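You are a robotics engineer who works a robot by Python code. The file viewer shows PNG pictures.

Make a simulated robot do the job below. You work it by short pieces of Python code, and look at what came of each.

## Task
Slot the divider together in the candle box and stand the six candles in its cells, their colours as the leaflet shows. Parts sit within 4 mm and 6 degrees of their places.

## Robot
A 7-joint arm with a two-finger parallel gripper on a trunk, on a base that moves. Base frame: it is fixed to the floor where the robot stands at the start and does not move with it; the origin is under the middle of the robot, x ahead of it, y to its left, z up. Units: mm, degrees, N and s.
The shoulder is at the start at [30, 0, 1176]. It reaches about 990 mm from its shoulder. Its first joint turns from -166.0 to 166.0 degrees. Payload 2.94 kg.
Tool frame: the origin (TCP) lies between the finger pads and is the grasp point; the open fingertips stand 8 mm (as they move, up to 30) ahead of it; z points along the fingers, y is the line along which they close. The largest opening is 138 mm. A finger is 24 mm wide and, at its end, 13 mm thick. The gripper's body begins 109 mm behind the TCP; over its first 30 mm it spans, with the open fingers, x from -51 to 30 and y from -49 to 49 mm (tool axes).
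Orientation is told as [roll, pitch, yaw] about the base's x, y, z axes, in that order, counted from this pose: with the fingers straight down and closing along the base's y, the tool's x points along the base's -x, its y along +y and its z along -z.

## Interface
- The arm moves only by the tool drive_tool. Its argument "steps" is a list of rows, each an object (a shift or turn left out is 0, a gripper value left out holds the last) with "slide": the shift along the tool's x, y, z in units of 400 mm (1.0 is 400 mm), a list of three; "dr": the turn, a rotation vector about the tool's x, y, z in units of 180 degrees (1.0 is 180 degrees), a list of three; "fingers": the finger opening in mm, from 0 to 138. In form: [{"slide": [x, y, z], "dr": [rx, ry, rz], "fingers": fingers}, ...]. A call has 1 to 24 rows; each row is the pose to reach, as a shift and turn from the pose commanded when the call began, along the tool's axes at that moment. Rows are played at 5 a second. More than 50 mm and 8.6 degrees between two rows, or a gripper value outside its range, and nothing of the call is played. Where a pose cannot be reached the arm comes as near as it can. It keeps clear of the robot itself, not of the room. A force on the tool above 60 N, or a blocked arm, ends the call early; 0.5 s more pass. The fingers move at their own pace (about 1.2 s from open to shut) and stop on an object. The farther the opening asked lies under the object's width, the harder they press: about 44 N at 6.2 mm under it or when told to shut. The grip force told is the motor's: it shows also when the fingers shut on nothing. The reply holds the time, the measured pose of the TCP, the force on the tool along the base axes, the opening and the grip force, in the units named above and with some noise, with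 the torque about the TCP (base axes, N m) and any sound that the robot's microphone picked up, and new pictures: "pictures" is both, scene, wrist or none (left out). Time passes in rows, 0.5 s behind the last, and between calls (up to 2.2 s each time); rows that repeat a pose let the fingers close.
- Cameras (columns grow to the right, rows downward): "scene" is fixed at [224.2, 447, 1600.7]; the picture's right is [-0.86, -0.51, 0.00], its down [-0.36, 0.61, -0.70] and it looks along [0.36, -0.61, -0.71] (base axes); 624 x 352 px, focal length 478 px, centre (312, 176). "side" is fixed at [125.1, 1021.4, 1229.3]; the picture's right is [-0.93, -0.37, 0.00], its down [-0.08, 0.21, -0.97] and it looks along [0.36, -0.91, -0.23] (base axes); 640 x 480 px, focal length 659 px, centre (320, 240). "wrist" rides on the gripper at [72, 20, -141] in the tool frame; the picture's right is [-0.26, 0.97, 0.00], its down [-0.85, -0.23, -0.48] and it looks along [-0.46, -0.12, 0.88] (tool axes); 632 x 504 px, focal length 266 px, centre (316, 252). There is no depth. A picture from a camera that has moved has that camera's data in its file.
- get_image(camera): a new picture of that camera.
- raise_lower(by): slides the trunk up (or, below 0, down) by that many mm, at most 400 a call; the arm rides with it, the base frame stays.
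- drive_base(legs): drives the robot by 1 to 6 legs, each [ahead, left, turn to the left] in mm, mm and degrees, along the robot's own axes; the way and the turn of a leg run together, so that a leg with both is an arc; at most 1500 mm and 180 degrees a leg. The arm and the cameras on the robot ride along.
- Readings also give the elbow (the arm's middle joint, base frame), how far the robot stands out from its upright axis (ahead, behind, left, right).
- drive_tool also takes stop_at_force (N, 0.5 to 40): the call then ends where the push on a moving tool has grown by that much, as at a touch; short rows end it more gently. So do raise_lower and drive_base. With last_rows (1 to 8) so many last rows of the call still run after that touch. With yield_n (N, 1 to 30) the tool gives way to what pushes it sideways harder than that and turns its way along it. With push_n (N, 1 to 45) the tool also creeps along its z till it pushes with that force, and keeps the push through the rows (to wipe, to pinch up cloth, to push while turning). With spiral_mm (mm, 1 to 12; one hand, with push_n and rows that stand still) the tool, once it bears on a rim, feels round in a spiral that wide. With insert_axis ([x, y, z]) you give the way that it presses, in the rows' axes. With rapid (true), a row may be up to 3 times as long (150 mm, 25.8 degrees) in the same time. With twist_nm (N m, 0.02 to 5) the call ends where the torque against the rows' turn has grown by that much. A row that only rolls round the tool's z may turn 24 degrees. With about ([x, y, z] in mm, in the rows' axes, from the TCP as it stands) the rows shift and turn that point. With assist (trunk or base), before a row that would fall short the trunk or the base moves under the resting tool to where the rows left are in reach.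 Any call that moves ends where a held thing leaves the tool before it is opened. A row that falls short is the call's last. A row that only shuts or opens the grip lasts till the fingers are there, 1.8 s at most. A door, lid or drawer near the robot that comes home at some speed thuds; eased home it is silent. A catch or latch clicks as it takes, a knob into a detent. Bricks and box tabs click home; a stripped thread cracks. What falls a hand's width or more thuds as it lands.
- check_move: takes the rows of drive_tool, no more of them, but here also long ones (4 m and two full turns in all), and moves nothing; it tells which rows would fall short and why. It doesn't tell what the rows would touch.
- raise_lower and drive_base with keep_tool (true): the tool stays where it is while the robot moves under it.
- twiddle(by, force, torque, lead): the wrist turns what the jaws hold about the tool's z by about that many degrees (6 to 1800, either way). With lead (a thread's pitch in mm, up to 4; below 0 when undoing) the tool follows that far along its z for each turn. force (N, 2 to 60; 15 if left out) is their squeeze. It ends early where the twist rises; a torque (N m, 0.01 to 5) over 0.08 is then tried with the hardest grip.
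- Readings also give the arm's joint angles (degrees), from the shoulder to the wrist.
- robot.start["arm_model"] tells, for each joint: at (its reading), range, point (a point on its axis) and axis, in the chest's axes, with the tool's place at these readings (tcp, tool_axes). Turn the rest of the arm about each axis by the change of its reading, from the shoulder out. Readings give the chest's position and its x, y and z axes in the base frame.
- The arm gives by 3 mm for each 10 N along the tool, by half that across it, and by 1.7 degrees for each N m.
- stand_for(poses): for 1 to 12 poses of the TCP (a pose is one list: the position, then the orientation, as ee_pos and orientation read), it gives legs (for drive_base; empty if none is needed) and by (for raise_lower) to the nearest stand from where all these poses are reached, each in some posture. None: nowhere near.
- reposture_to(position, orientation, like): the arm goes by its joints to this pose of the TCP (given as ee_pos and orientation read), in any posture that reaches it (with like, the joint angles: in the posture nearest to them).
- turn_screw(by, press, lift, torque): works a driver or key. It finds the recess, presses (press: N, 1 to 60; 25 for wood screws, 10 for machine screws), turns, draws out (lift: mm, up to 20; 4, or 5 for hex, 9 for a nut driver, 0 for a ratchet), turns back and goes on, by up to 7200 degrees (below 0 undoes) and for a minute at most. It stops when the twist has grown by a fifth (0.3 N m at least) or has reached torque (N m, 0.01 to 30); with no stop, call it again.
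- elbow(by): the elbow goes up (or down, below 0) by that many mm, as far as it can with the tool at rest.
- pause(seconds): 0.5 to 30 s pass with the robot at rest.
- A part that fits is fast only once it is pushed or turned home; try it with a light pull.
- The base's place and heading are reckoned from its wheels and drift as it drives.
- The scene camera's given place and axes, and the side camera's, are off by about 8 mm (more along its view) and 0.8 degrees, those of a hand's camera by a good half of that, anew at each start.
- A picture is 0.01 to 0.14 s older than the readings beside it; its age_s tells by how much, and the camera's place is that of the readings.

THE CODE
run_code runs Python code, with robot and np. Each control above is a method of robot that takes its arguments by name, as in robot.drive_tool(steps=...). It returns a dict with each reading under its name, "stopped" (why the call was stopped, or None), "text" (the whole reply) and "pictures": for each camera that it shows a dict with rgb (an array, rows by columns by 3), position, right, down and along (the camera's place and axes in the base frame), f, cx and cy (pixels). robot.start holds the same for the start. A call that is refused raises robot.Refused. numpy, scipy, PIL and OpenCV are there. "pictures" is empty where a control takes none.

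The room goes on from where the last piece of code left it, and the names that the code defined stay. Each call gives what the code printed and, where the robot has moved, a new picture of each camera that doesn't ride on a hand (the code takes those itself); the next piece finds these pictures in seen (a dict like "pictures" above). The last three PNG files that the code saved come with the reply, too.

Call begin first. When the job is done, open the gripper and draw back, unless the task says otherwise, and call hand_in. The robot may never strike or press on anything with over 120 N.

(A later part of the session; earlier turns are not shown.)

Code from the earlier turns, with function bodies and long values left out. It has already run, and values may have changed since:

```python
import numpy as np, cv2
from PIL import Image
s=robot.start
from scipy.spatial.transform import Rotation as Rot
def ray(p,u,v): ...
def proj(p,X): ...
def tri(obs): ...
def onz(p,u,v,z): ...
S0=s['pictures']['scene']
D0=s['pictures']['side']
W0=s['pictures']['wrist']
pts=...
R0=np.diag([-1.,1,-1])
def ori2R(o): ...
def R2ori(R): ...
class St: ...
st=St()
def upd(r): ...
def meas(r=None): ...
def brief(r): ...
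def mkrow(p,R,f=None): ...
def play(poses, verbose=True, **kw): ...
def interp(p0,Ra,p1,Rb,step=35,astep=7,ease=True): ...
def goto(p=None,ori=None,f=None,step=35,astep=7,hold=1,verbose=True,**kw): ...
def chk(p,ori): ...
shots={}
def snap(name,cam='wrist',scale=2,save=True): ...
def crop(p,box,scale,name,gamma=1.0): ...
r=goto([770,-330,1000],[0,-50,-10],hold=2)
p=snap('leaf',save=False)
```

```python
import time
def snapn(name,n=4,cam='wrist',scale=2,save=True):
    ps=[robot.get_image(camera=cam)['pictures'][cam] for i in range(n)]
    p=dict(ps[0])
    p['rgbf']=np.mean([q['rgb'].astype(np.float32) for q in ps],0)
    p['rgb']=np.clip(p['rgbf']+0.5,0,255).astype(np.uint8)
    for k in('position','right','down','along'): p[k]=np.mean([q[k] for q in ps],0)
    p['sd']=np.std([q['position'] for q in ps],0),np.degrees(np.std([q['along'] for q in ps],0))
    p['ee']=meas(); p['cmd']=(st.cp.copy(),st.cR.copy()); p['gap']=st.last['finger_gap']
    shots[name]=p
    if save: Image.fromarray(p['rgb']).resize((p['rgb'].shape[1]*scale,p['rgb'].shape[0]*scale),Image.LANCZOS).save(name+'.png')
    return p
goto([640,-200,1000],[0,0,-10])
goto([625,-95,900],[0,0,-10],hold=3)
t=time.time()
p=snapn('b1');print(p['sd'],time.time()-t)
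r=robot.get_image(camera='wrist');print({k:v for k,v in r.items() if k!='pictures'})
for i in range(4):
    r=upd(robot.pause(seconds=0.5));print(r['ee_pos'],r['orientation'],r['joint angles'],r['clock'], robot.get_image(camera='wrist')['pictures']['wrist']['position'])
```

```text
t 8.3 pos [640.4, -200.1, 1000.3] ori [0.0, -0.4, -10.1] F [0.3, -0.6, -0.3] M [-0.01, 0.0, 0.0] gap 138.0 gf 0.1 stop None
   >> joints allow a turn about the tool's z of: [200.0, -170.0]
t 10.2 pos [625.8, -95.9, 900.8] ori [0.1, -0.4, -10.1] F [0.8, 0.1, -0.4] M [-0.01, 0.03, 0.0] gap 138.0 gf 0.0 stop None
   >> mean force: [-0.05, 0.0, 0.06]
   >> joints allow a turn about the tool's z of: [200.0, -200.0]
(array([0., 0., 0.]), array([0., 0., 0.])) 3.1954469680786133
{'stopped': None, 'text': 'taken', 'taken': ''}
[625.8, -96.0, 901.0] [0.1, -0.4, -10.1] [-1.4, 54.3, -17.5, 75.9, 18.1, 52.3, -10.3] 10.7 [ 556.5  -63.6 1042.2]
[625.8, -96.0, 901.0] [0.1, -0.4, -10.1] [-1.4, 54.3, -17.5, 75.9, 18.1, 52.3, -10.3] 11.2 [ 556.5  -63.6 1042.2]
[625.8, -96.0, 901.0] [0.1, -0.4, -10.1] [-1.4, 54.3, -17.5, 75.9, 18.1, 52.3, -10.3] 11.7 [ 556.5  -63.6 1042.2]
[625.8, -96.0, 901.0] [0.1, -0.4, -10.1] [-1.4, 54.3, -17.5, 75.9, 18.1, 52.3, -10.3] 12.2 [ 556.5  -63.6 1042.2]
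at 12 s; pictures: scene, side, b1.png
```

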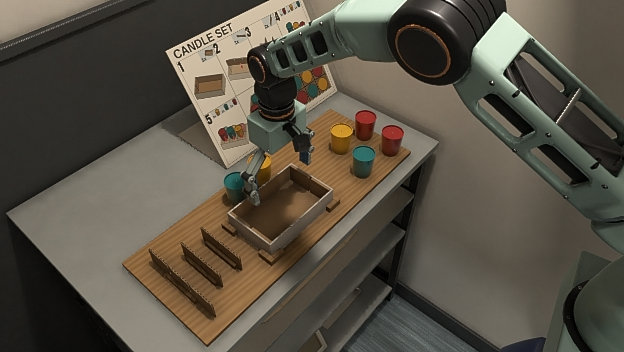

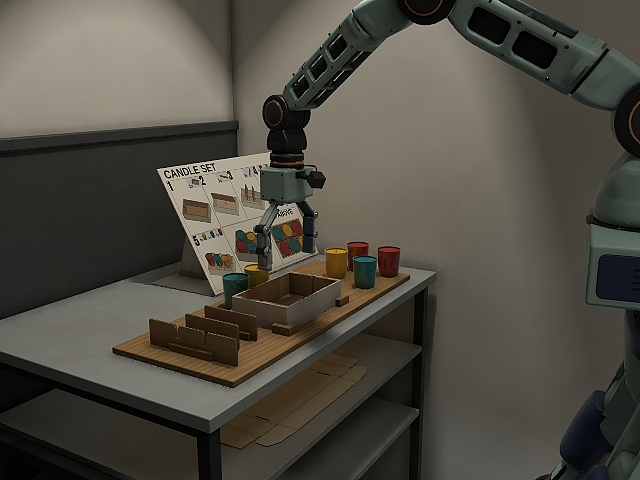

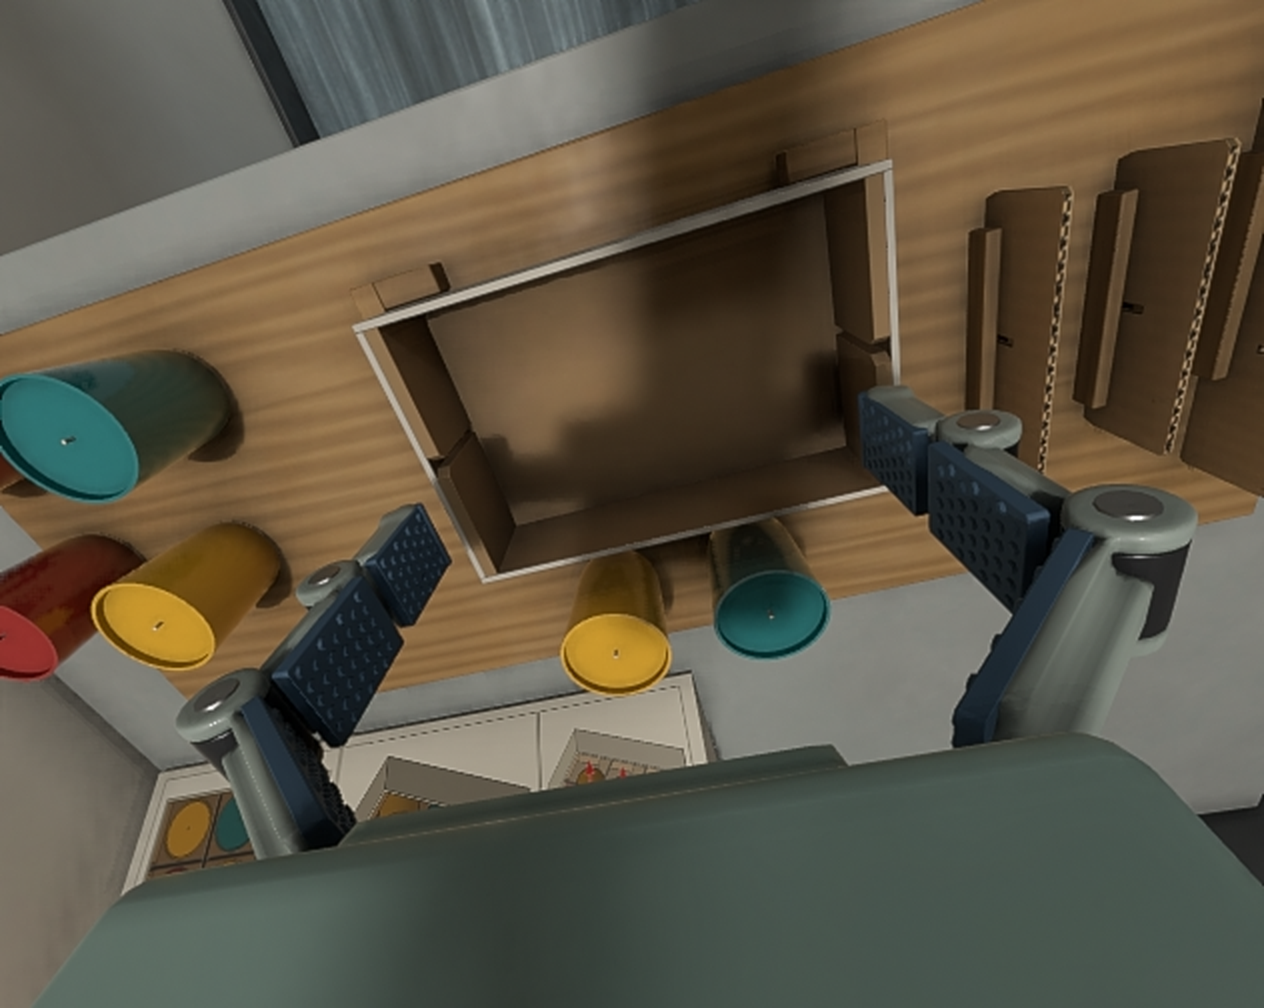

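```python
views={'b2':([640,-80,900],[0,0,-100]),'b3':([640,-110,900],[0,0,-170]),'b4':([640,-110,900],[0,0,80])}
for k,(p_,o_) in views.items():
    if k=='b4': goto([640,-100,920],[0,0,-45],verbose=False,hold=0)
    r=goto(p_,o_,hold=3)
    if r['stopped']: break
    snapn(k,n=2)
```

```text
t 15.7 pos [638.9, -79.4, 900.5] ori [0.0, -0.1, -100.0] F [0.1, 0.0, 1.4] M [0.0, 0.0, -0.04] gap 138.0 gf 0.1 stop None
   >> mean force: [0.0, 0.16, 0.32]
   >> joints allow a turn about the tool's z of: [110.0, -290.0]
t 18.6 pos [639.5, -110.0, 899.3] ori [-0.2, 0.0, -169.8] F [0.2, -0.1, -0.2] M [-0.01, 0.0, 0.01] gap 138.0 gf 0.1 stop None
   >> mean force: [0.07, 0.0, 0.26]
   >> joints allow a turn about the tool's z of: [40.0, -360.0]
t 27.4 pos [640.3, -109.0, 901.2] ori [-0.1, 0.1, 80.2] F [0.1, -1.1, 0.3] M [0.0, 0.01, 0.0] gap 138.0 gf 0.1 stop None
   >> mean force: [-0.15, 0.15, 0.43]
   >> joints allow a turn about the tool's z of: [290.0, -110.0]
at 27 s; pictures: scene, side, b2.png, b3.png, b4.png
```

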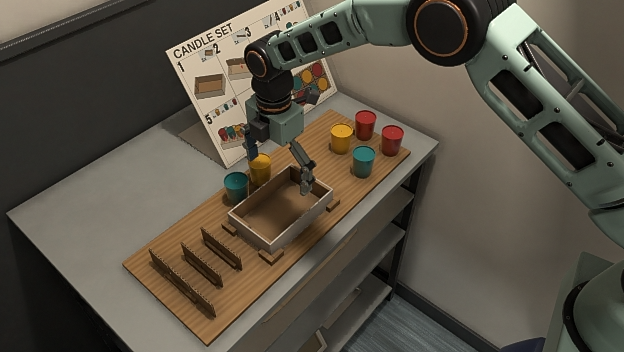

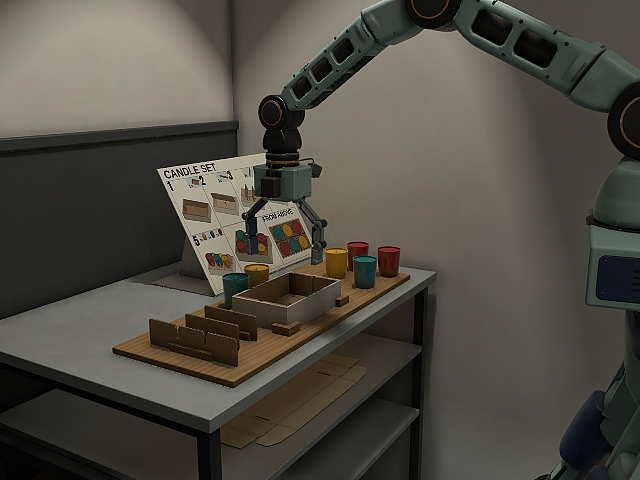

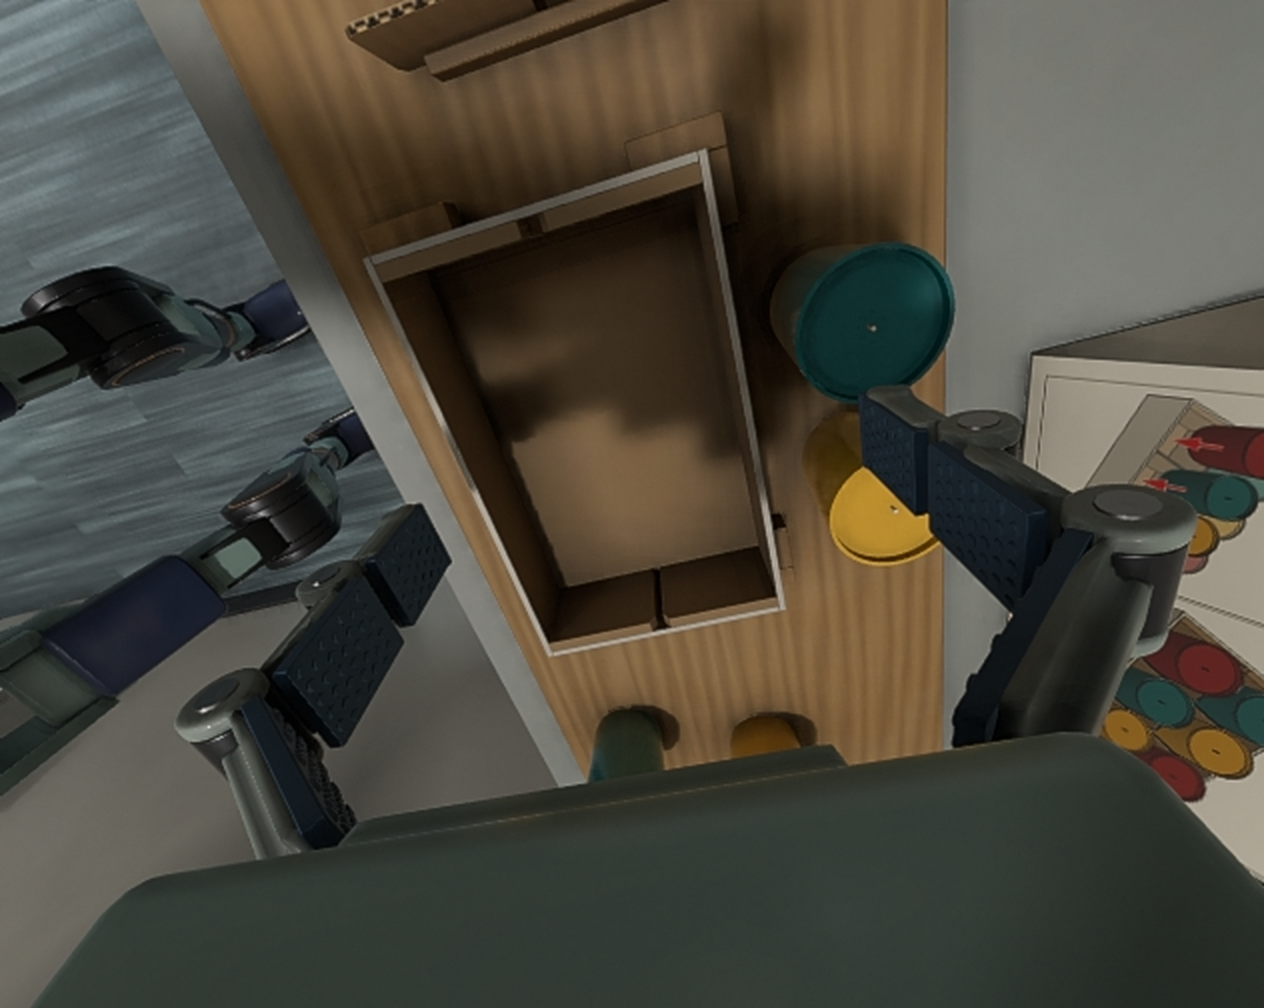

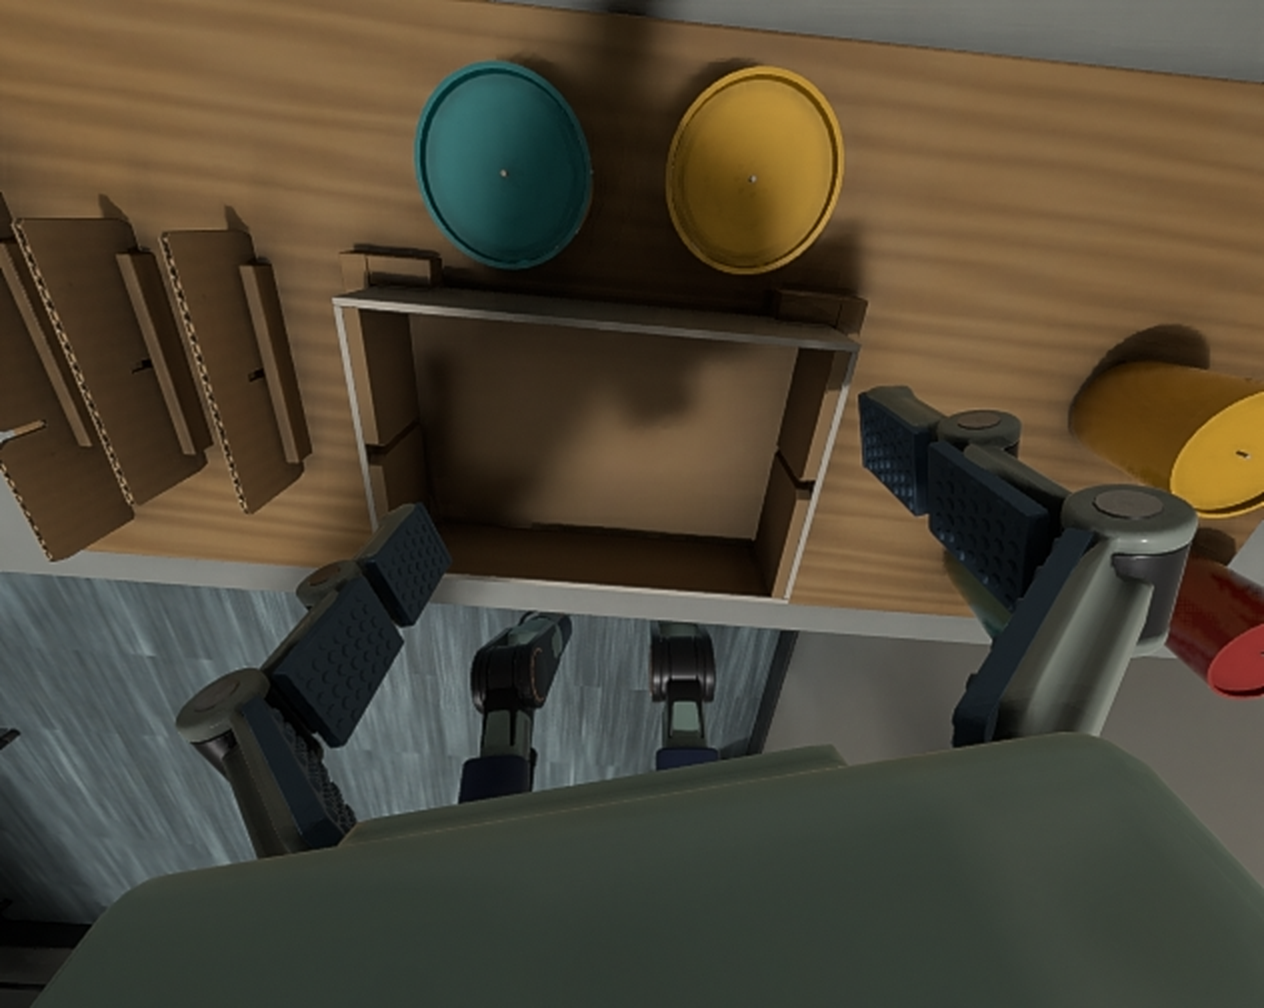

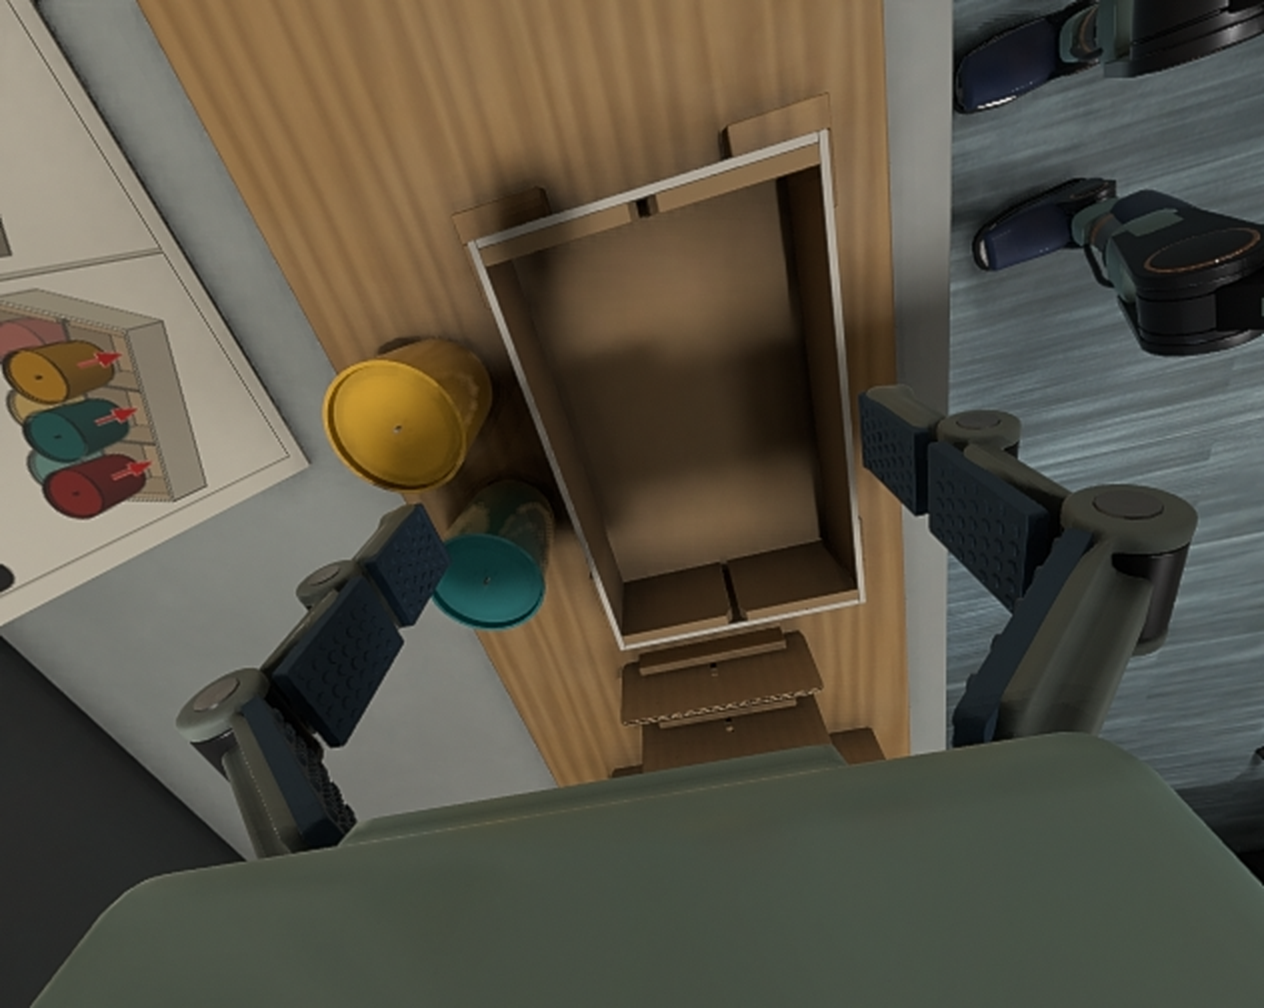

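```python
views={'c1':([690,110,890],[0,0,80]),'c2':([690,95,890],[0,0,-10]),'c3':([690,100,890],[0,0,-100])}
for k,(p_,o_) in views.items():
    r=goto(p_,o_,hold=3)
    if r['stopped']: break
    snapn(k,n=2)
```

```text
t 29.7 pos [690.4, 111.0, 890.1] ori [-0.1, 0.0, 80.1] F [-0.3, 0.3, 0.0] M [-0.01, 0.02, 0.03] gap 138.0 gf 0.1 stop None
   >> mean force: [0.36, 0.12, -0.21]
   >> joints allow a turn about the tool's z of: [260.0, -110.0]
t 33.2 pos [691.2, 95.8, 890.0] ori [0.0, -0.2, -10.0] F [0.7, 0.0, 0.2] M [-0.02, -0.03, 0.01] gap 138.0 gf 0.1 stop None
   >> mean force: [-0.22, -0.35, 0.16]
   >> joints allow a turn about the tool's z of: [170.0, -200.0]
t 36.7 pos [689.8, 100.3, 889.2] ori [0.1, -0.2, -99.8] F [0.4, -0.8, -0.6] M [-0.02, 0.01, 0.03] gap 138.0 gf 0.2 stop None
   >> mean force: [-0.01, 0.18, -0.09]
   >> joints allow a turn about the tool's z of: [80.0, -290.0]
at 37 s; pictures: scene, side, c1.png, c2.png, c3.png
```

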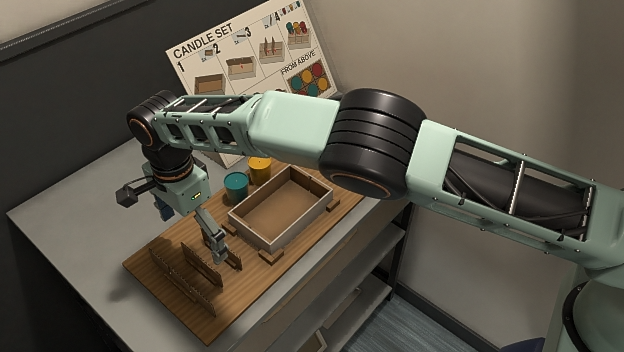

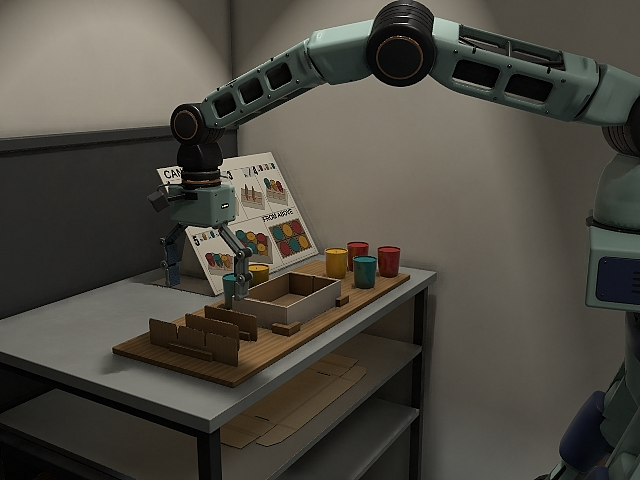

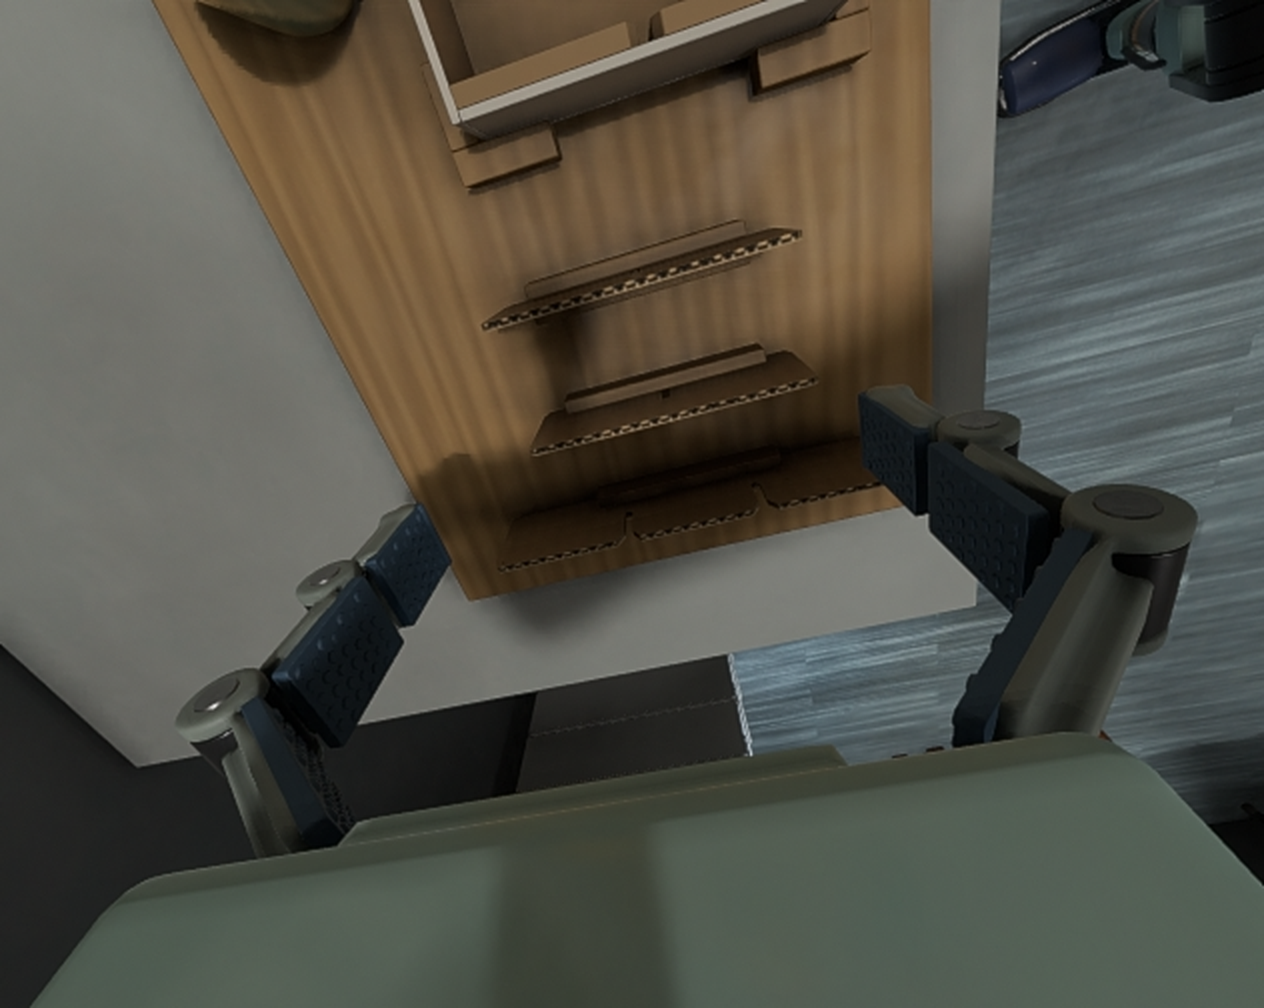

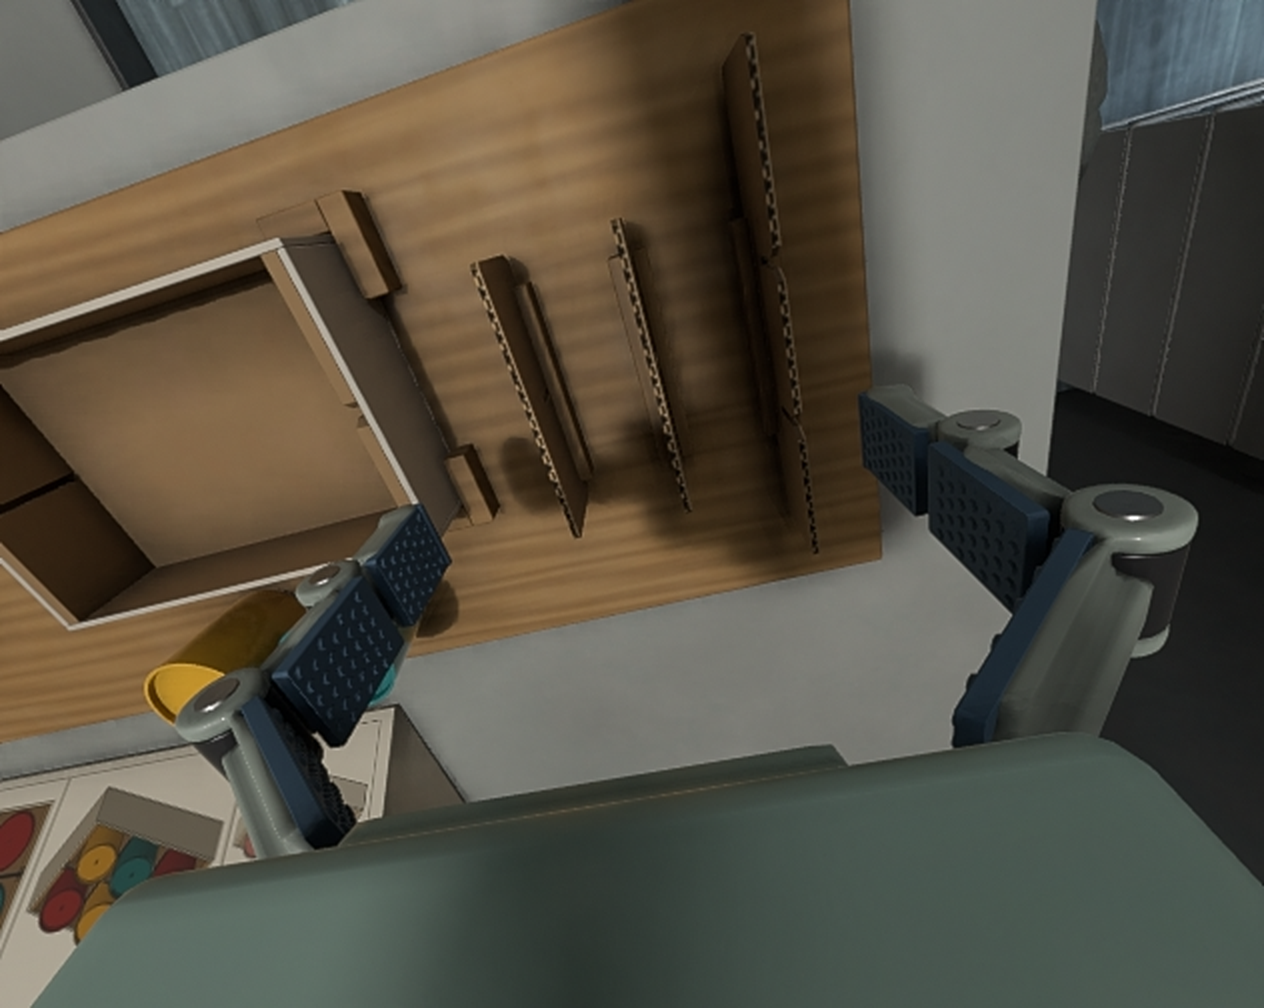

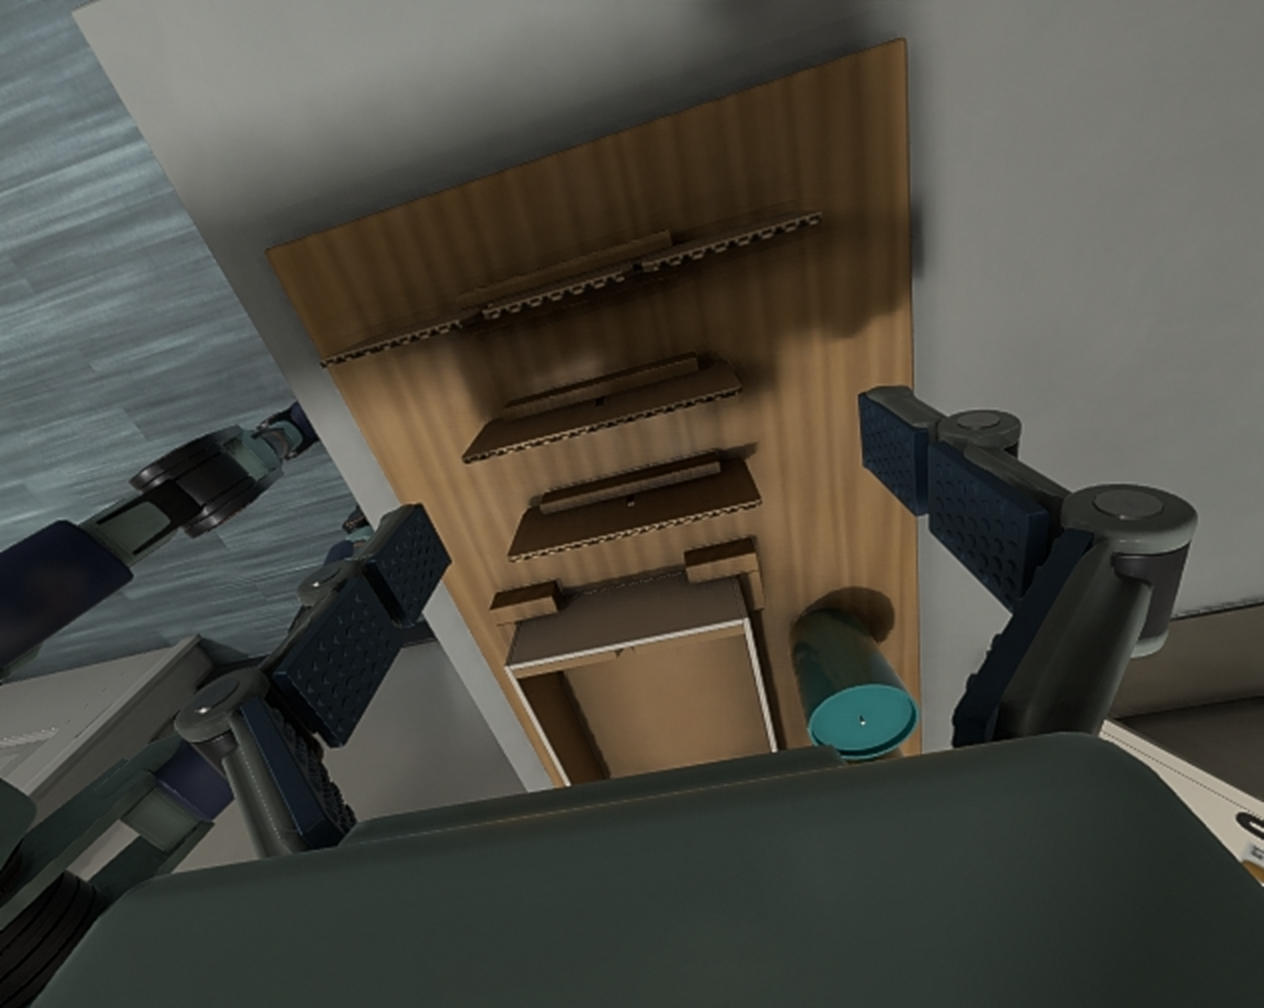

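```python
goto([690,100,930],[0,0,-100],verbose=False)
def tilt(yaw,pitch):
    return Rot.from_euler('z',yaw,degrees=True).as_matrix()@Rot.from_euler('y',pitch,degrees=True).as_matrix()@R0
views={'d1':([690,130,900],tilt(-100,-28)),'d2':([640,-20,910],tilt(-100,25)),'d3':([610,-90,905],tilt(-10,-30))}
for k,(p_,o_) in views.items():
    r=goto(p_,o_,hold=3)
    if r['stopped']: break
    snapn(k,n=2)
```

```text
t 39.3 pos [689.9, 122.0, 906.6] ori [0.1, -22.0, -100.0] F [0.0, 0.0, 0.3] M [-0.03, -0.01, 0.02] gap 138.0 gf 0.1 stop None
   >> out of reach, approached as far as the arm can: row 4 (row 4: the arm is stretched; short by 4.0 mm and 3.0 degrees)
   >> joints allow a turn about the tool's z of: [60.0, -280.0]
t 41.8 pos [638.4, -27.4, 900.4] ori [-0.1, 31.1, -99.9] F [-0.7, 0.4, -0.1] M [0.0, 0.03, -0.03] gap 138.0 gf 0.0 stop None
   >> mean force: [0.19, -0.13, -0.29]
   >> joints allow a turn about the tool's z of: [120.0, -280.0]
t 45.7 pos [611.1, -95.3, 887.4] ori [7.0, -29.8, -13.4] F [-0.6, 0.1, -0.4] M [-0.03, -0.02, -0.02] gap 138.0 gf 0.2 stop None
   >> mean force: [-0.3, 0.03, 0.0]
   >> joints allow a turn about the tool's z of: [300.0, -260.0]
at 46 s; pictures: scene, side, d1.png, d2.png, d3.png
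```

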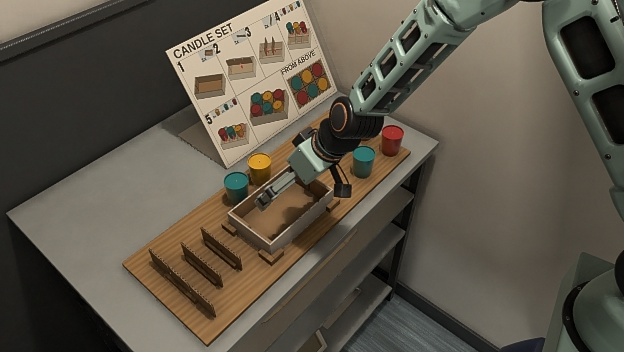

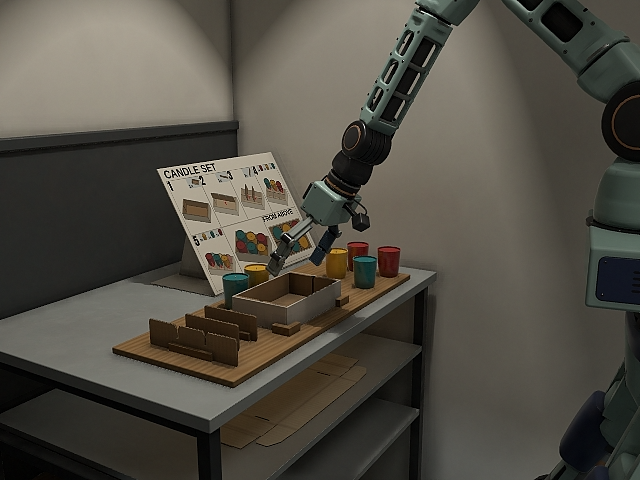

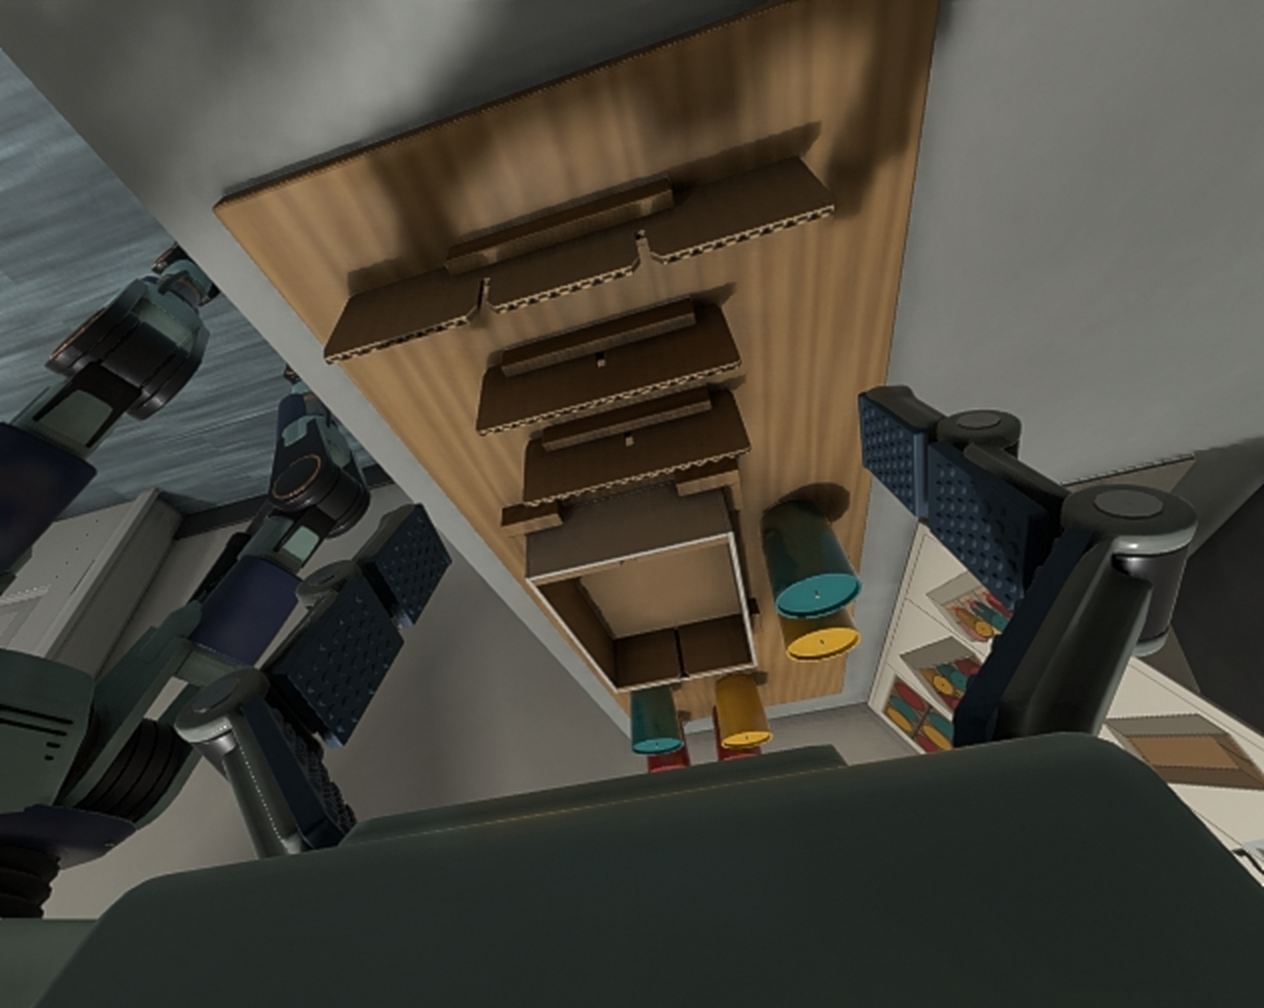

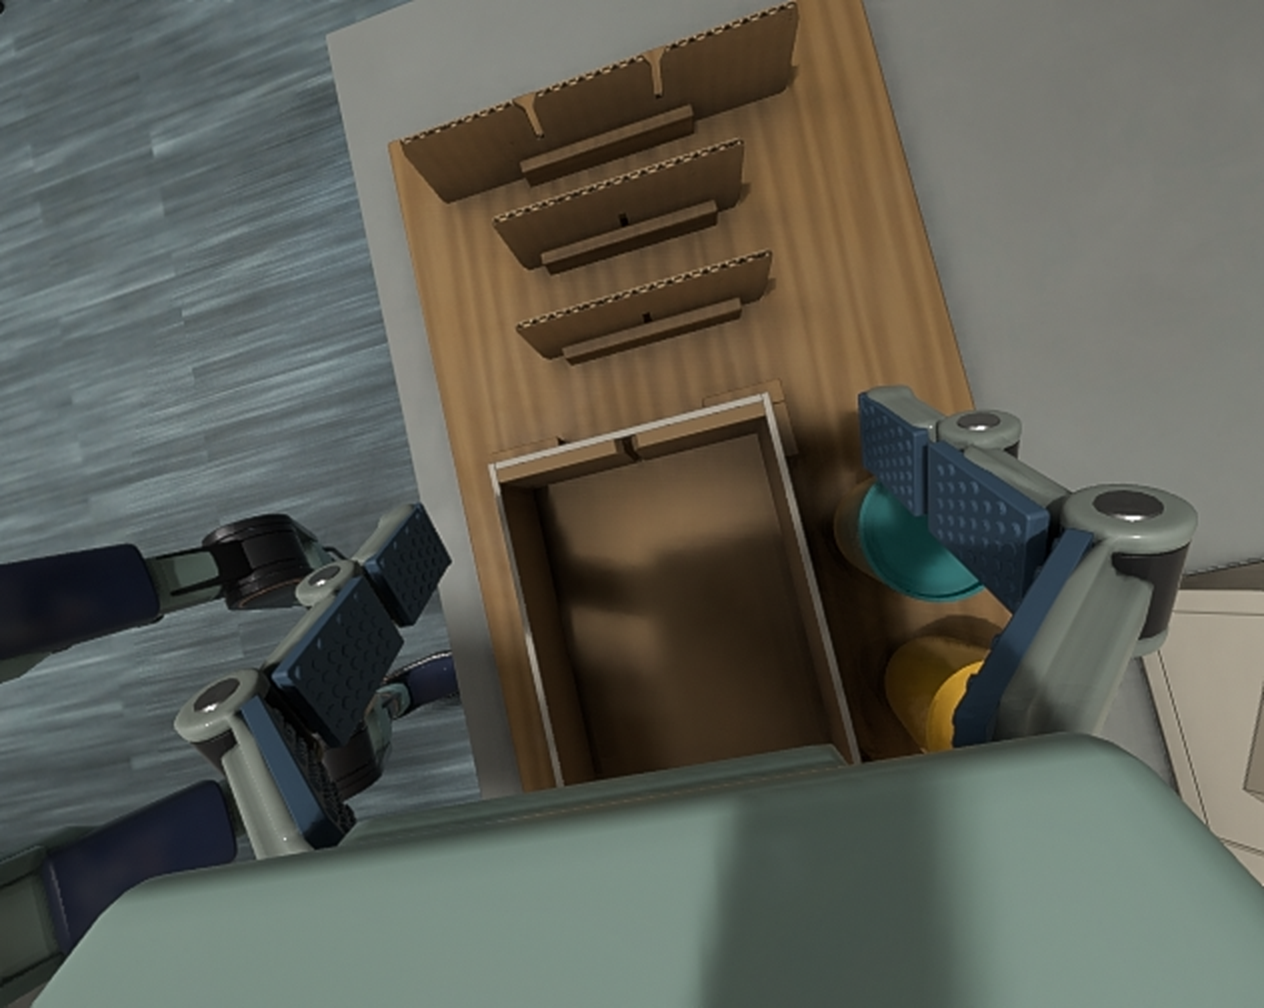

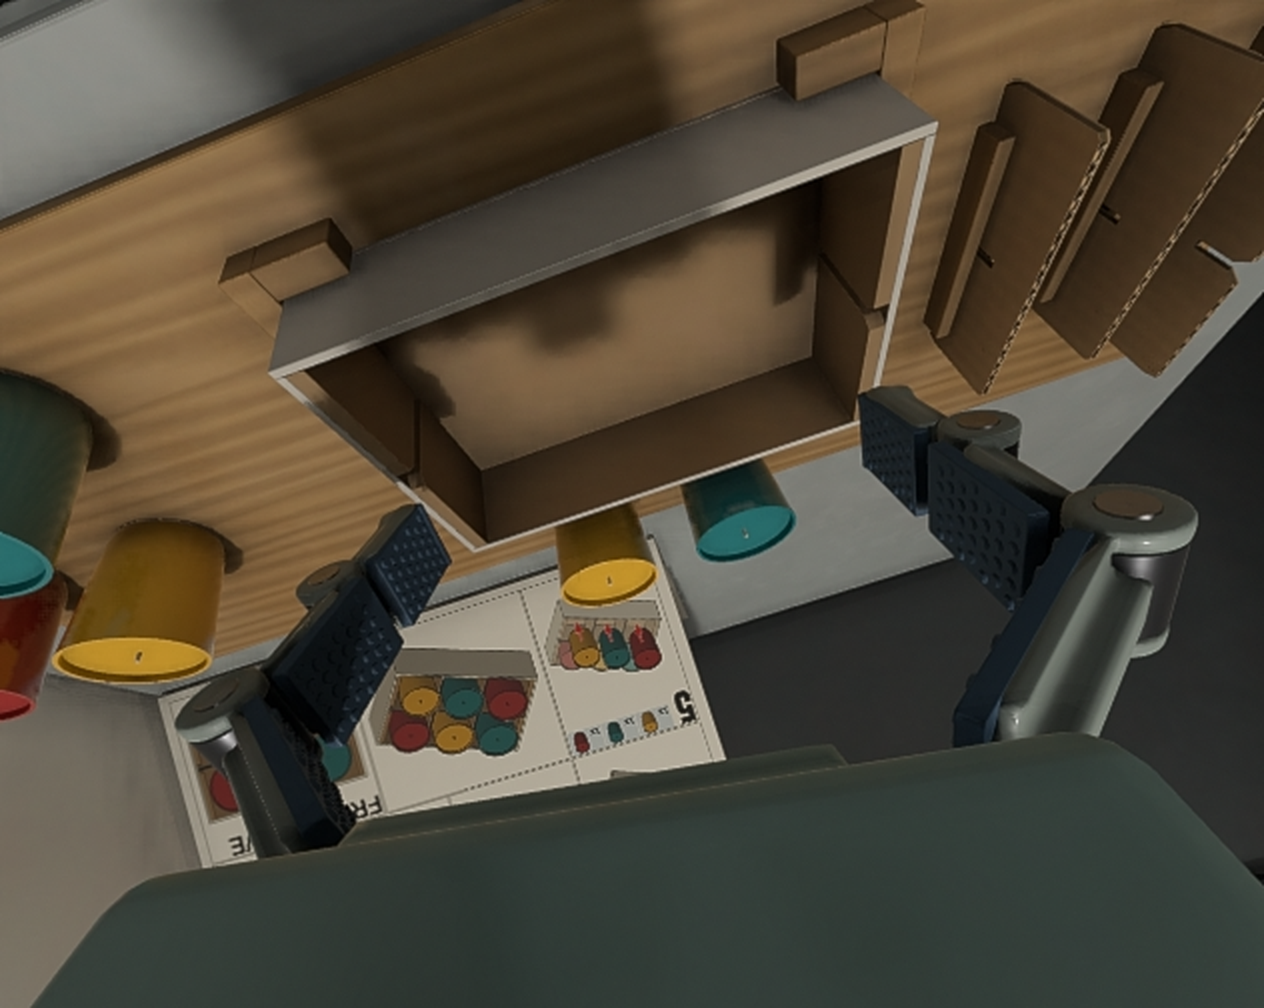

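```python
def play(poses,verbose=True,**kw):
    rows=[mkrow(*q) for q in poses]
    r=upd(robot.drive_tool(steps=rows,**kw))
    short='out of reach' in r['text'] or 'short by' in r['text']
    if short and not r['stopped']: r['stopped']='short'
    if r['stopped']:
        st.cp,st.cR=meas(r)
    else:
        st.cp=np.array(poses[-1][0],float);st.cR=poses[-1][1]
    for q in poses:
        if q[2] is not None: st.f=q[2]
    if verbose or r['stopped']: brief(r)
    return r
st.cp,st.cR=meas()
from scipy.optimize import least_squares
obs={
'a1':dict(B=(514,382),C=(803,299),D=(823,471),A=(571,531),y2=(652,575),t2=(747,551),t1=(349,444),r1=(211,471),r2=(273,566),bFL=(1097,139),bFR=(200,404),tFR=(90,394),tFL=(1250,35)),
'b1':dict(B=(353,326),C=(891,159),A=(484,583),y2=(616,654),t2=(772,617),t1=(65,441),y1=(157,627)),
'b2':dict(C=(364,258),D=(707,149),A=(785,610),B=(551,657),y2=(895,511),t2=(873,328)),
'b3':dict(D=(332,298),A=(859,345),B=(789,602),y2=(753,179),t2=(503,173),y1=(1246,455)),
'b4':dict(A=(467,242),B=(828,129),C=(865,603),D=(621,651),y2=(398,429),t2=(487,580)),
'c1':dict(D=(452,124),bBL=(470,600),tFL=(976,605)),
'c2':dict(C=(279,238),A=(69,629),bBL=(882,558)),
'c3':dict(C=(504,666),D=(748,618),bFL=(266,250),bBL=(906,38),t2=(863,723),tFL=(73,14)),
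'd1':dict(C=(526,579),D=(733,531),A=(758,667),B=(617,691),bFL=(214,208),t2=(817,597),y2=(823,644)),
'd2':dict(C=(489,465),D=(768,393),bFL=(389,143),tFL=(327,36)),
'd3':dict(B=(269,374),C=(937,122),A=(474,551),y2=(610,583),t2=(746,536),y1=(138,660)),
}
def camfix(p,c):
    q=dict(p)
    M=np.stack([p['right'],p['down'],p['along']],1)
    U,_,Vt=np.linalg.svd(M);M=U@Vt
    q['position']=p['position']+M@c[3:6]
    M2=M@Rot.from_rotvec(np.radians(c[:3])).as_matrix()
    q['right'],q['down'],q['along']=M2.T
    q['f']=p['f']*(1+c[6]); q['k1']=c[7]
    return q
def proj(p,X):
    d=np.array(X,float)-p['position']
    z=d@p['along'];x=(d@p['right'])/z;y=(d@p['down'])/z
    k=1+p.get('k1',0)*(x*x+y*y)
    return np.stack([p['cx']+p['f']*x*k,p['cy']+p['f']*y*k],-1)
def ray(p,u,v):
    xd=(u-p['cx'])/p['f'];yd=(v-p['cy'])/p['f'];x,y=xd,yd
    for i in range(8):
        k=1+p.get('k1',0)*(x*x+y*y);x=xd/k;y=yd/k
    d=np.array(p['along'])+np.array(p['right'])*x+np.array(p['down'])*y
    return np.array(p['position'],float),d/np.linalg.norm(d)
names=sorted({n for o in obs.values() for n in o if sum(n in oo for oo in obs.values())>=2})
X0=np.array([tri([(shots[k],o[n][0]/2,o[n][1]/2) for k,o in obs.items() if n in o])[0] for n in names])
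def res(x,free):
    c=x[:8]*free;X=x[8:].reshape(-1,3);out=[]
    for k,o in obs.items():
        q=camfix(shots[k],c)
        for n,uv in o.items():
            if n in names: out+=list(proj(q,X[names.index(n)])-np.array(uv)/2)
    return np.r_[out,x[:8]*1e-3]
for free in ([0]*8,[1]*6+[0,0],[1]*8):
    so=least_squares(res,np.r_[np.zeros(8),X0.ravel()],args=(np.array(free),),loss='soft_l1',f_scale=0.7)
    print(np.round(so.x[:8]*free,4).tolist(),np.sqrt(np.mean(so.fun**2)))
    P=dict(zip(names,so.x[8:].reshape(-1,3)))
    print({n:P[n].round(1).tolist() for n in names})
CAL=so.x[:8].copy()
for k,o in obs.items():
    q=camfix(shots[k],CAL)
    print(k,{n:(proj(q,P[n])-np.array(uv)/2).round(1).tolist() for n,uv in o.items() if n in P})
```

```text
[0.0, 0.0, 0.0, 0.0, 0.0, 0.0, 0.0, 0.0] 2.6272641817035423
{'A': [664.5, -194.3, 837.9], 'B': [545.2, -172.2, 839.5], 'C': [578.2, 18.4, 838.7], 'D': [698.5, -4.2, 837.8], 'bBL': [832.0, 178.1, 785.3], 'bFL': [577.9, 220.5, 788.4], 't1': [532.8, -291.0, 852.6], 't2': [728.6, -75.8, 854.4], 'tFL': [559.9, 314.9, 775.5], 'y1': [614.6, -332.8, 854.4], 'y2': [719.5, -150.9, 853.4]}
[0.0402, -0.396, -0.1722, -1.1062, 1.0955, -1.6387, -0.0, -0.0] 0.727116080964709
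{'A': [663.5, -195.1, 840.5], 'B': [544.0, -174.8, 840.0], 'C': [576.9, 16.6, 840.1], 'D': [697.5, -3.9, 839.5], 'bBL': [830.0, 178.3, 787.9], 'bFL': [574.4, 222.0, 789.2], 't1': [531.4, -295.5, 854.3], 't2': [727.9, -76.4, 854.9], 'tFL': [559.8, 315.6, 776.9], 'y1': [613.6, -337.4, 855.5], 'y2': [719.7, -151.7, 854.2]}
[0.0127, -0.4554, -0.1709, -0.8763, 1.0989, -0.8338, -0.0047, -0.0016] 0.717971734034567
{'A': [663.5, -195.1, 841.0], 'B': [543.9, -174.8, 840.2], 'C': [576.8, 16.6, 840.4], 'D': [697.5, -3.9, 839.7], 'bBL': [830.0, 178.3, 788.4], 'bFL': [574.3, 222.4, 789.5], 't1': [531.0, -296.3, 854.3], 't2': [727.9, -76.5, 855.1], 'tFL': [559.6, 316.2, 777.3], 'y1': [613.4, -338.0, 855.6], 'y2': [719.6, -151.7, 854.5]}
a1 {'B': [0.2, 0.1], 'C': [0.7, 1.1], 'D': [0.6, 0.5], 'A': [0.4, 0.2], 'y2': [0.4, 0.5], 't2': [0.4, -0.3], 't1': [-0.0, 0.6], 'bFL': [0.5, 0.0], 'tFL': [0.0, 0.1]}
b1 {'B': [-0.1, -0.3], 'C': [0.4, -0.4], 'A': [-0.6, -0.8], 'y2': [0.0, -0.4], 't2': [-0.1, -1.1], 't1': [0.0, -0.3], 'y1': [0.6, -0.5]}
b2 {'C': [0.2, 1.2], 'D': [0.4, 0.0], 'A': [-0.1, 0.4], 'B': [-0.6, 0.1], 'y2': [-0.3, 0.4], 't2': [0.2, 0.8]}
b3 {'D': [0.0, -1.6], 'A': [1.6, -0.2], 'B': [0.1, -0.3], 'y2': [0.5, -0.9], 't2': [-0.1, -0.9], 'y1': [0.0, -0.1]}
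b4 {'A': [1.6, 1.7], 'B': [-1.3, 1.2], 'C': [-0.1, -0.5], 'D': [0.3, -0.5], 'y2': [0.8, 1.4], 't2': [0.4, 2.5]}
c1 {'D': [0.3, -0.6], 'bBL': [-0.7, -0.0], 'tFL': [-0.6, -0.6]}
c2 {'C': [1.0, 0.2], 'A': [1.3, 0.5], 'bBL': [0.4, -0.2]}
c3 {'C': [-0.3, 1.3], 'D': [-0.5, 0.2], 'bFL': [-0.2, 0.8], 'bBL': [-0.2, 0.1], 't2': [-1.1, 0.4], 'tFL': [-0.0, -0.1]}
d1 {'C': [0.3, -0.2], 'D': [0.4, -0.1], 'A': [-0.3, -0.5], 'B': [-0.1, 0.4], 'bFL': [1.0, -1.2], 't2': [0.5, -0.2], 'y2': [-0.2, 0.1]}
d2 {'C': [-1.7, -0.5], 'D': [-1.8, -1.0], 'bFL': [-1.0, 0.1], 'tFL': [-1.2, -0.1]}
d3 {'B': [-2.3, 0.2], 'C': [-0.3, -0.0], 'A': [-0.9, 1.4], 'y2': [-0.8, -0.0], 't2': [-0.4, -0.1], 'y1': [-0.3, 0.9]}
at 46 s; pictures: none, as the robot has not moved
```

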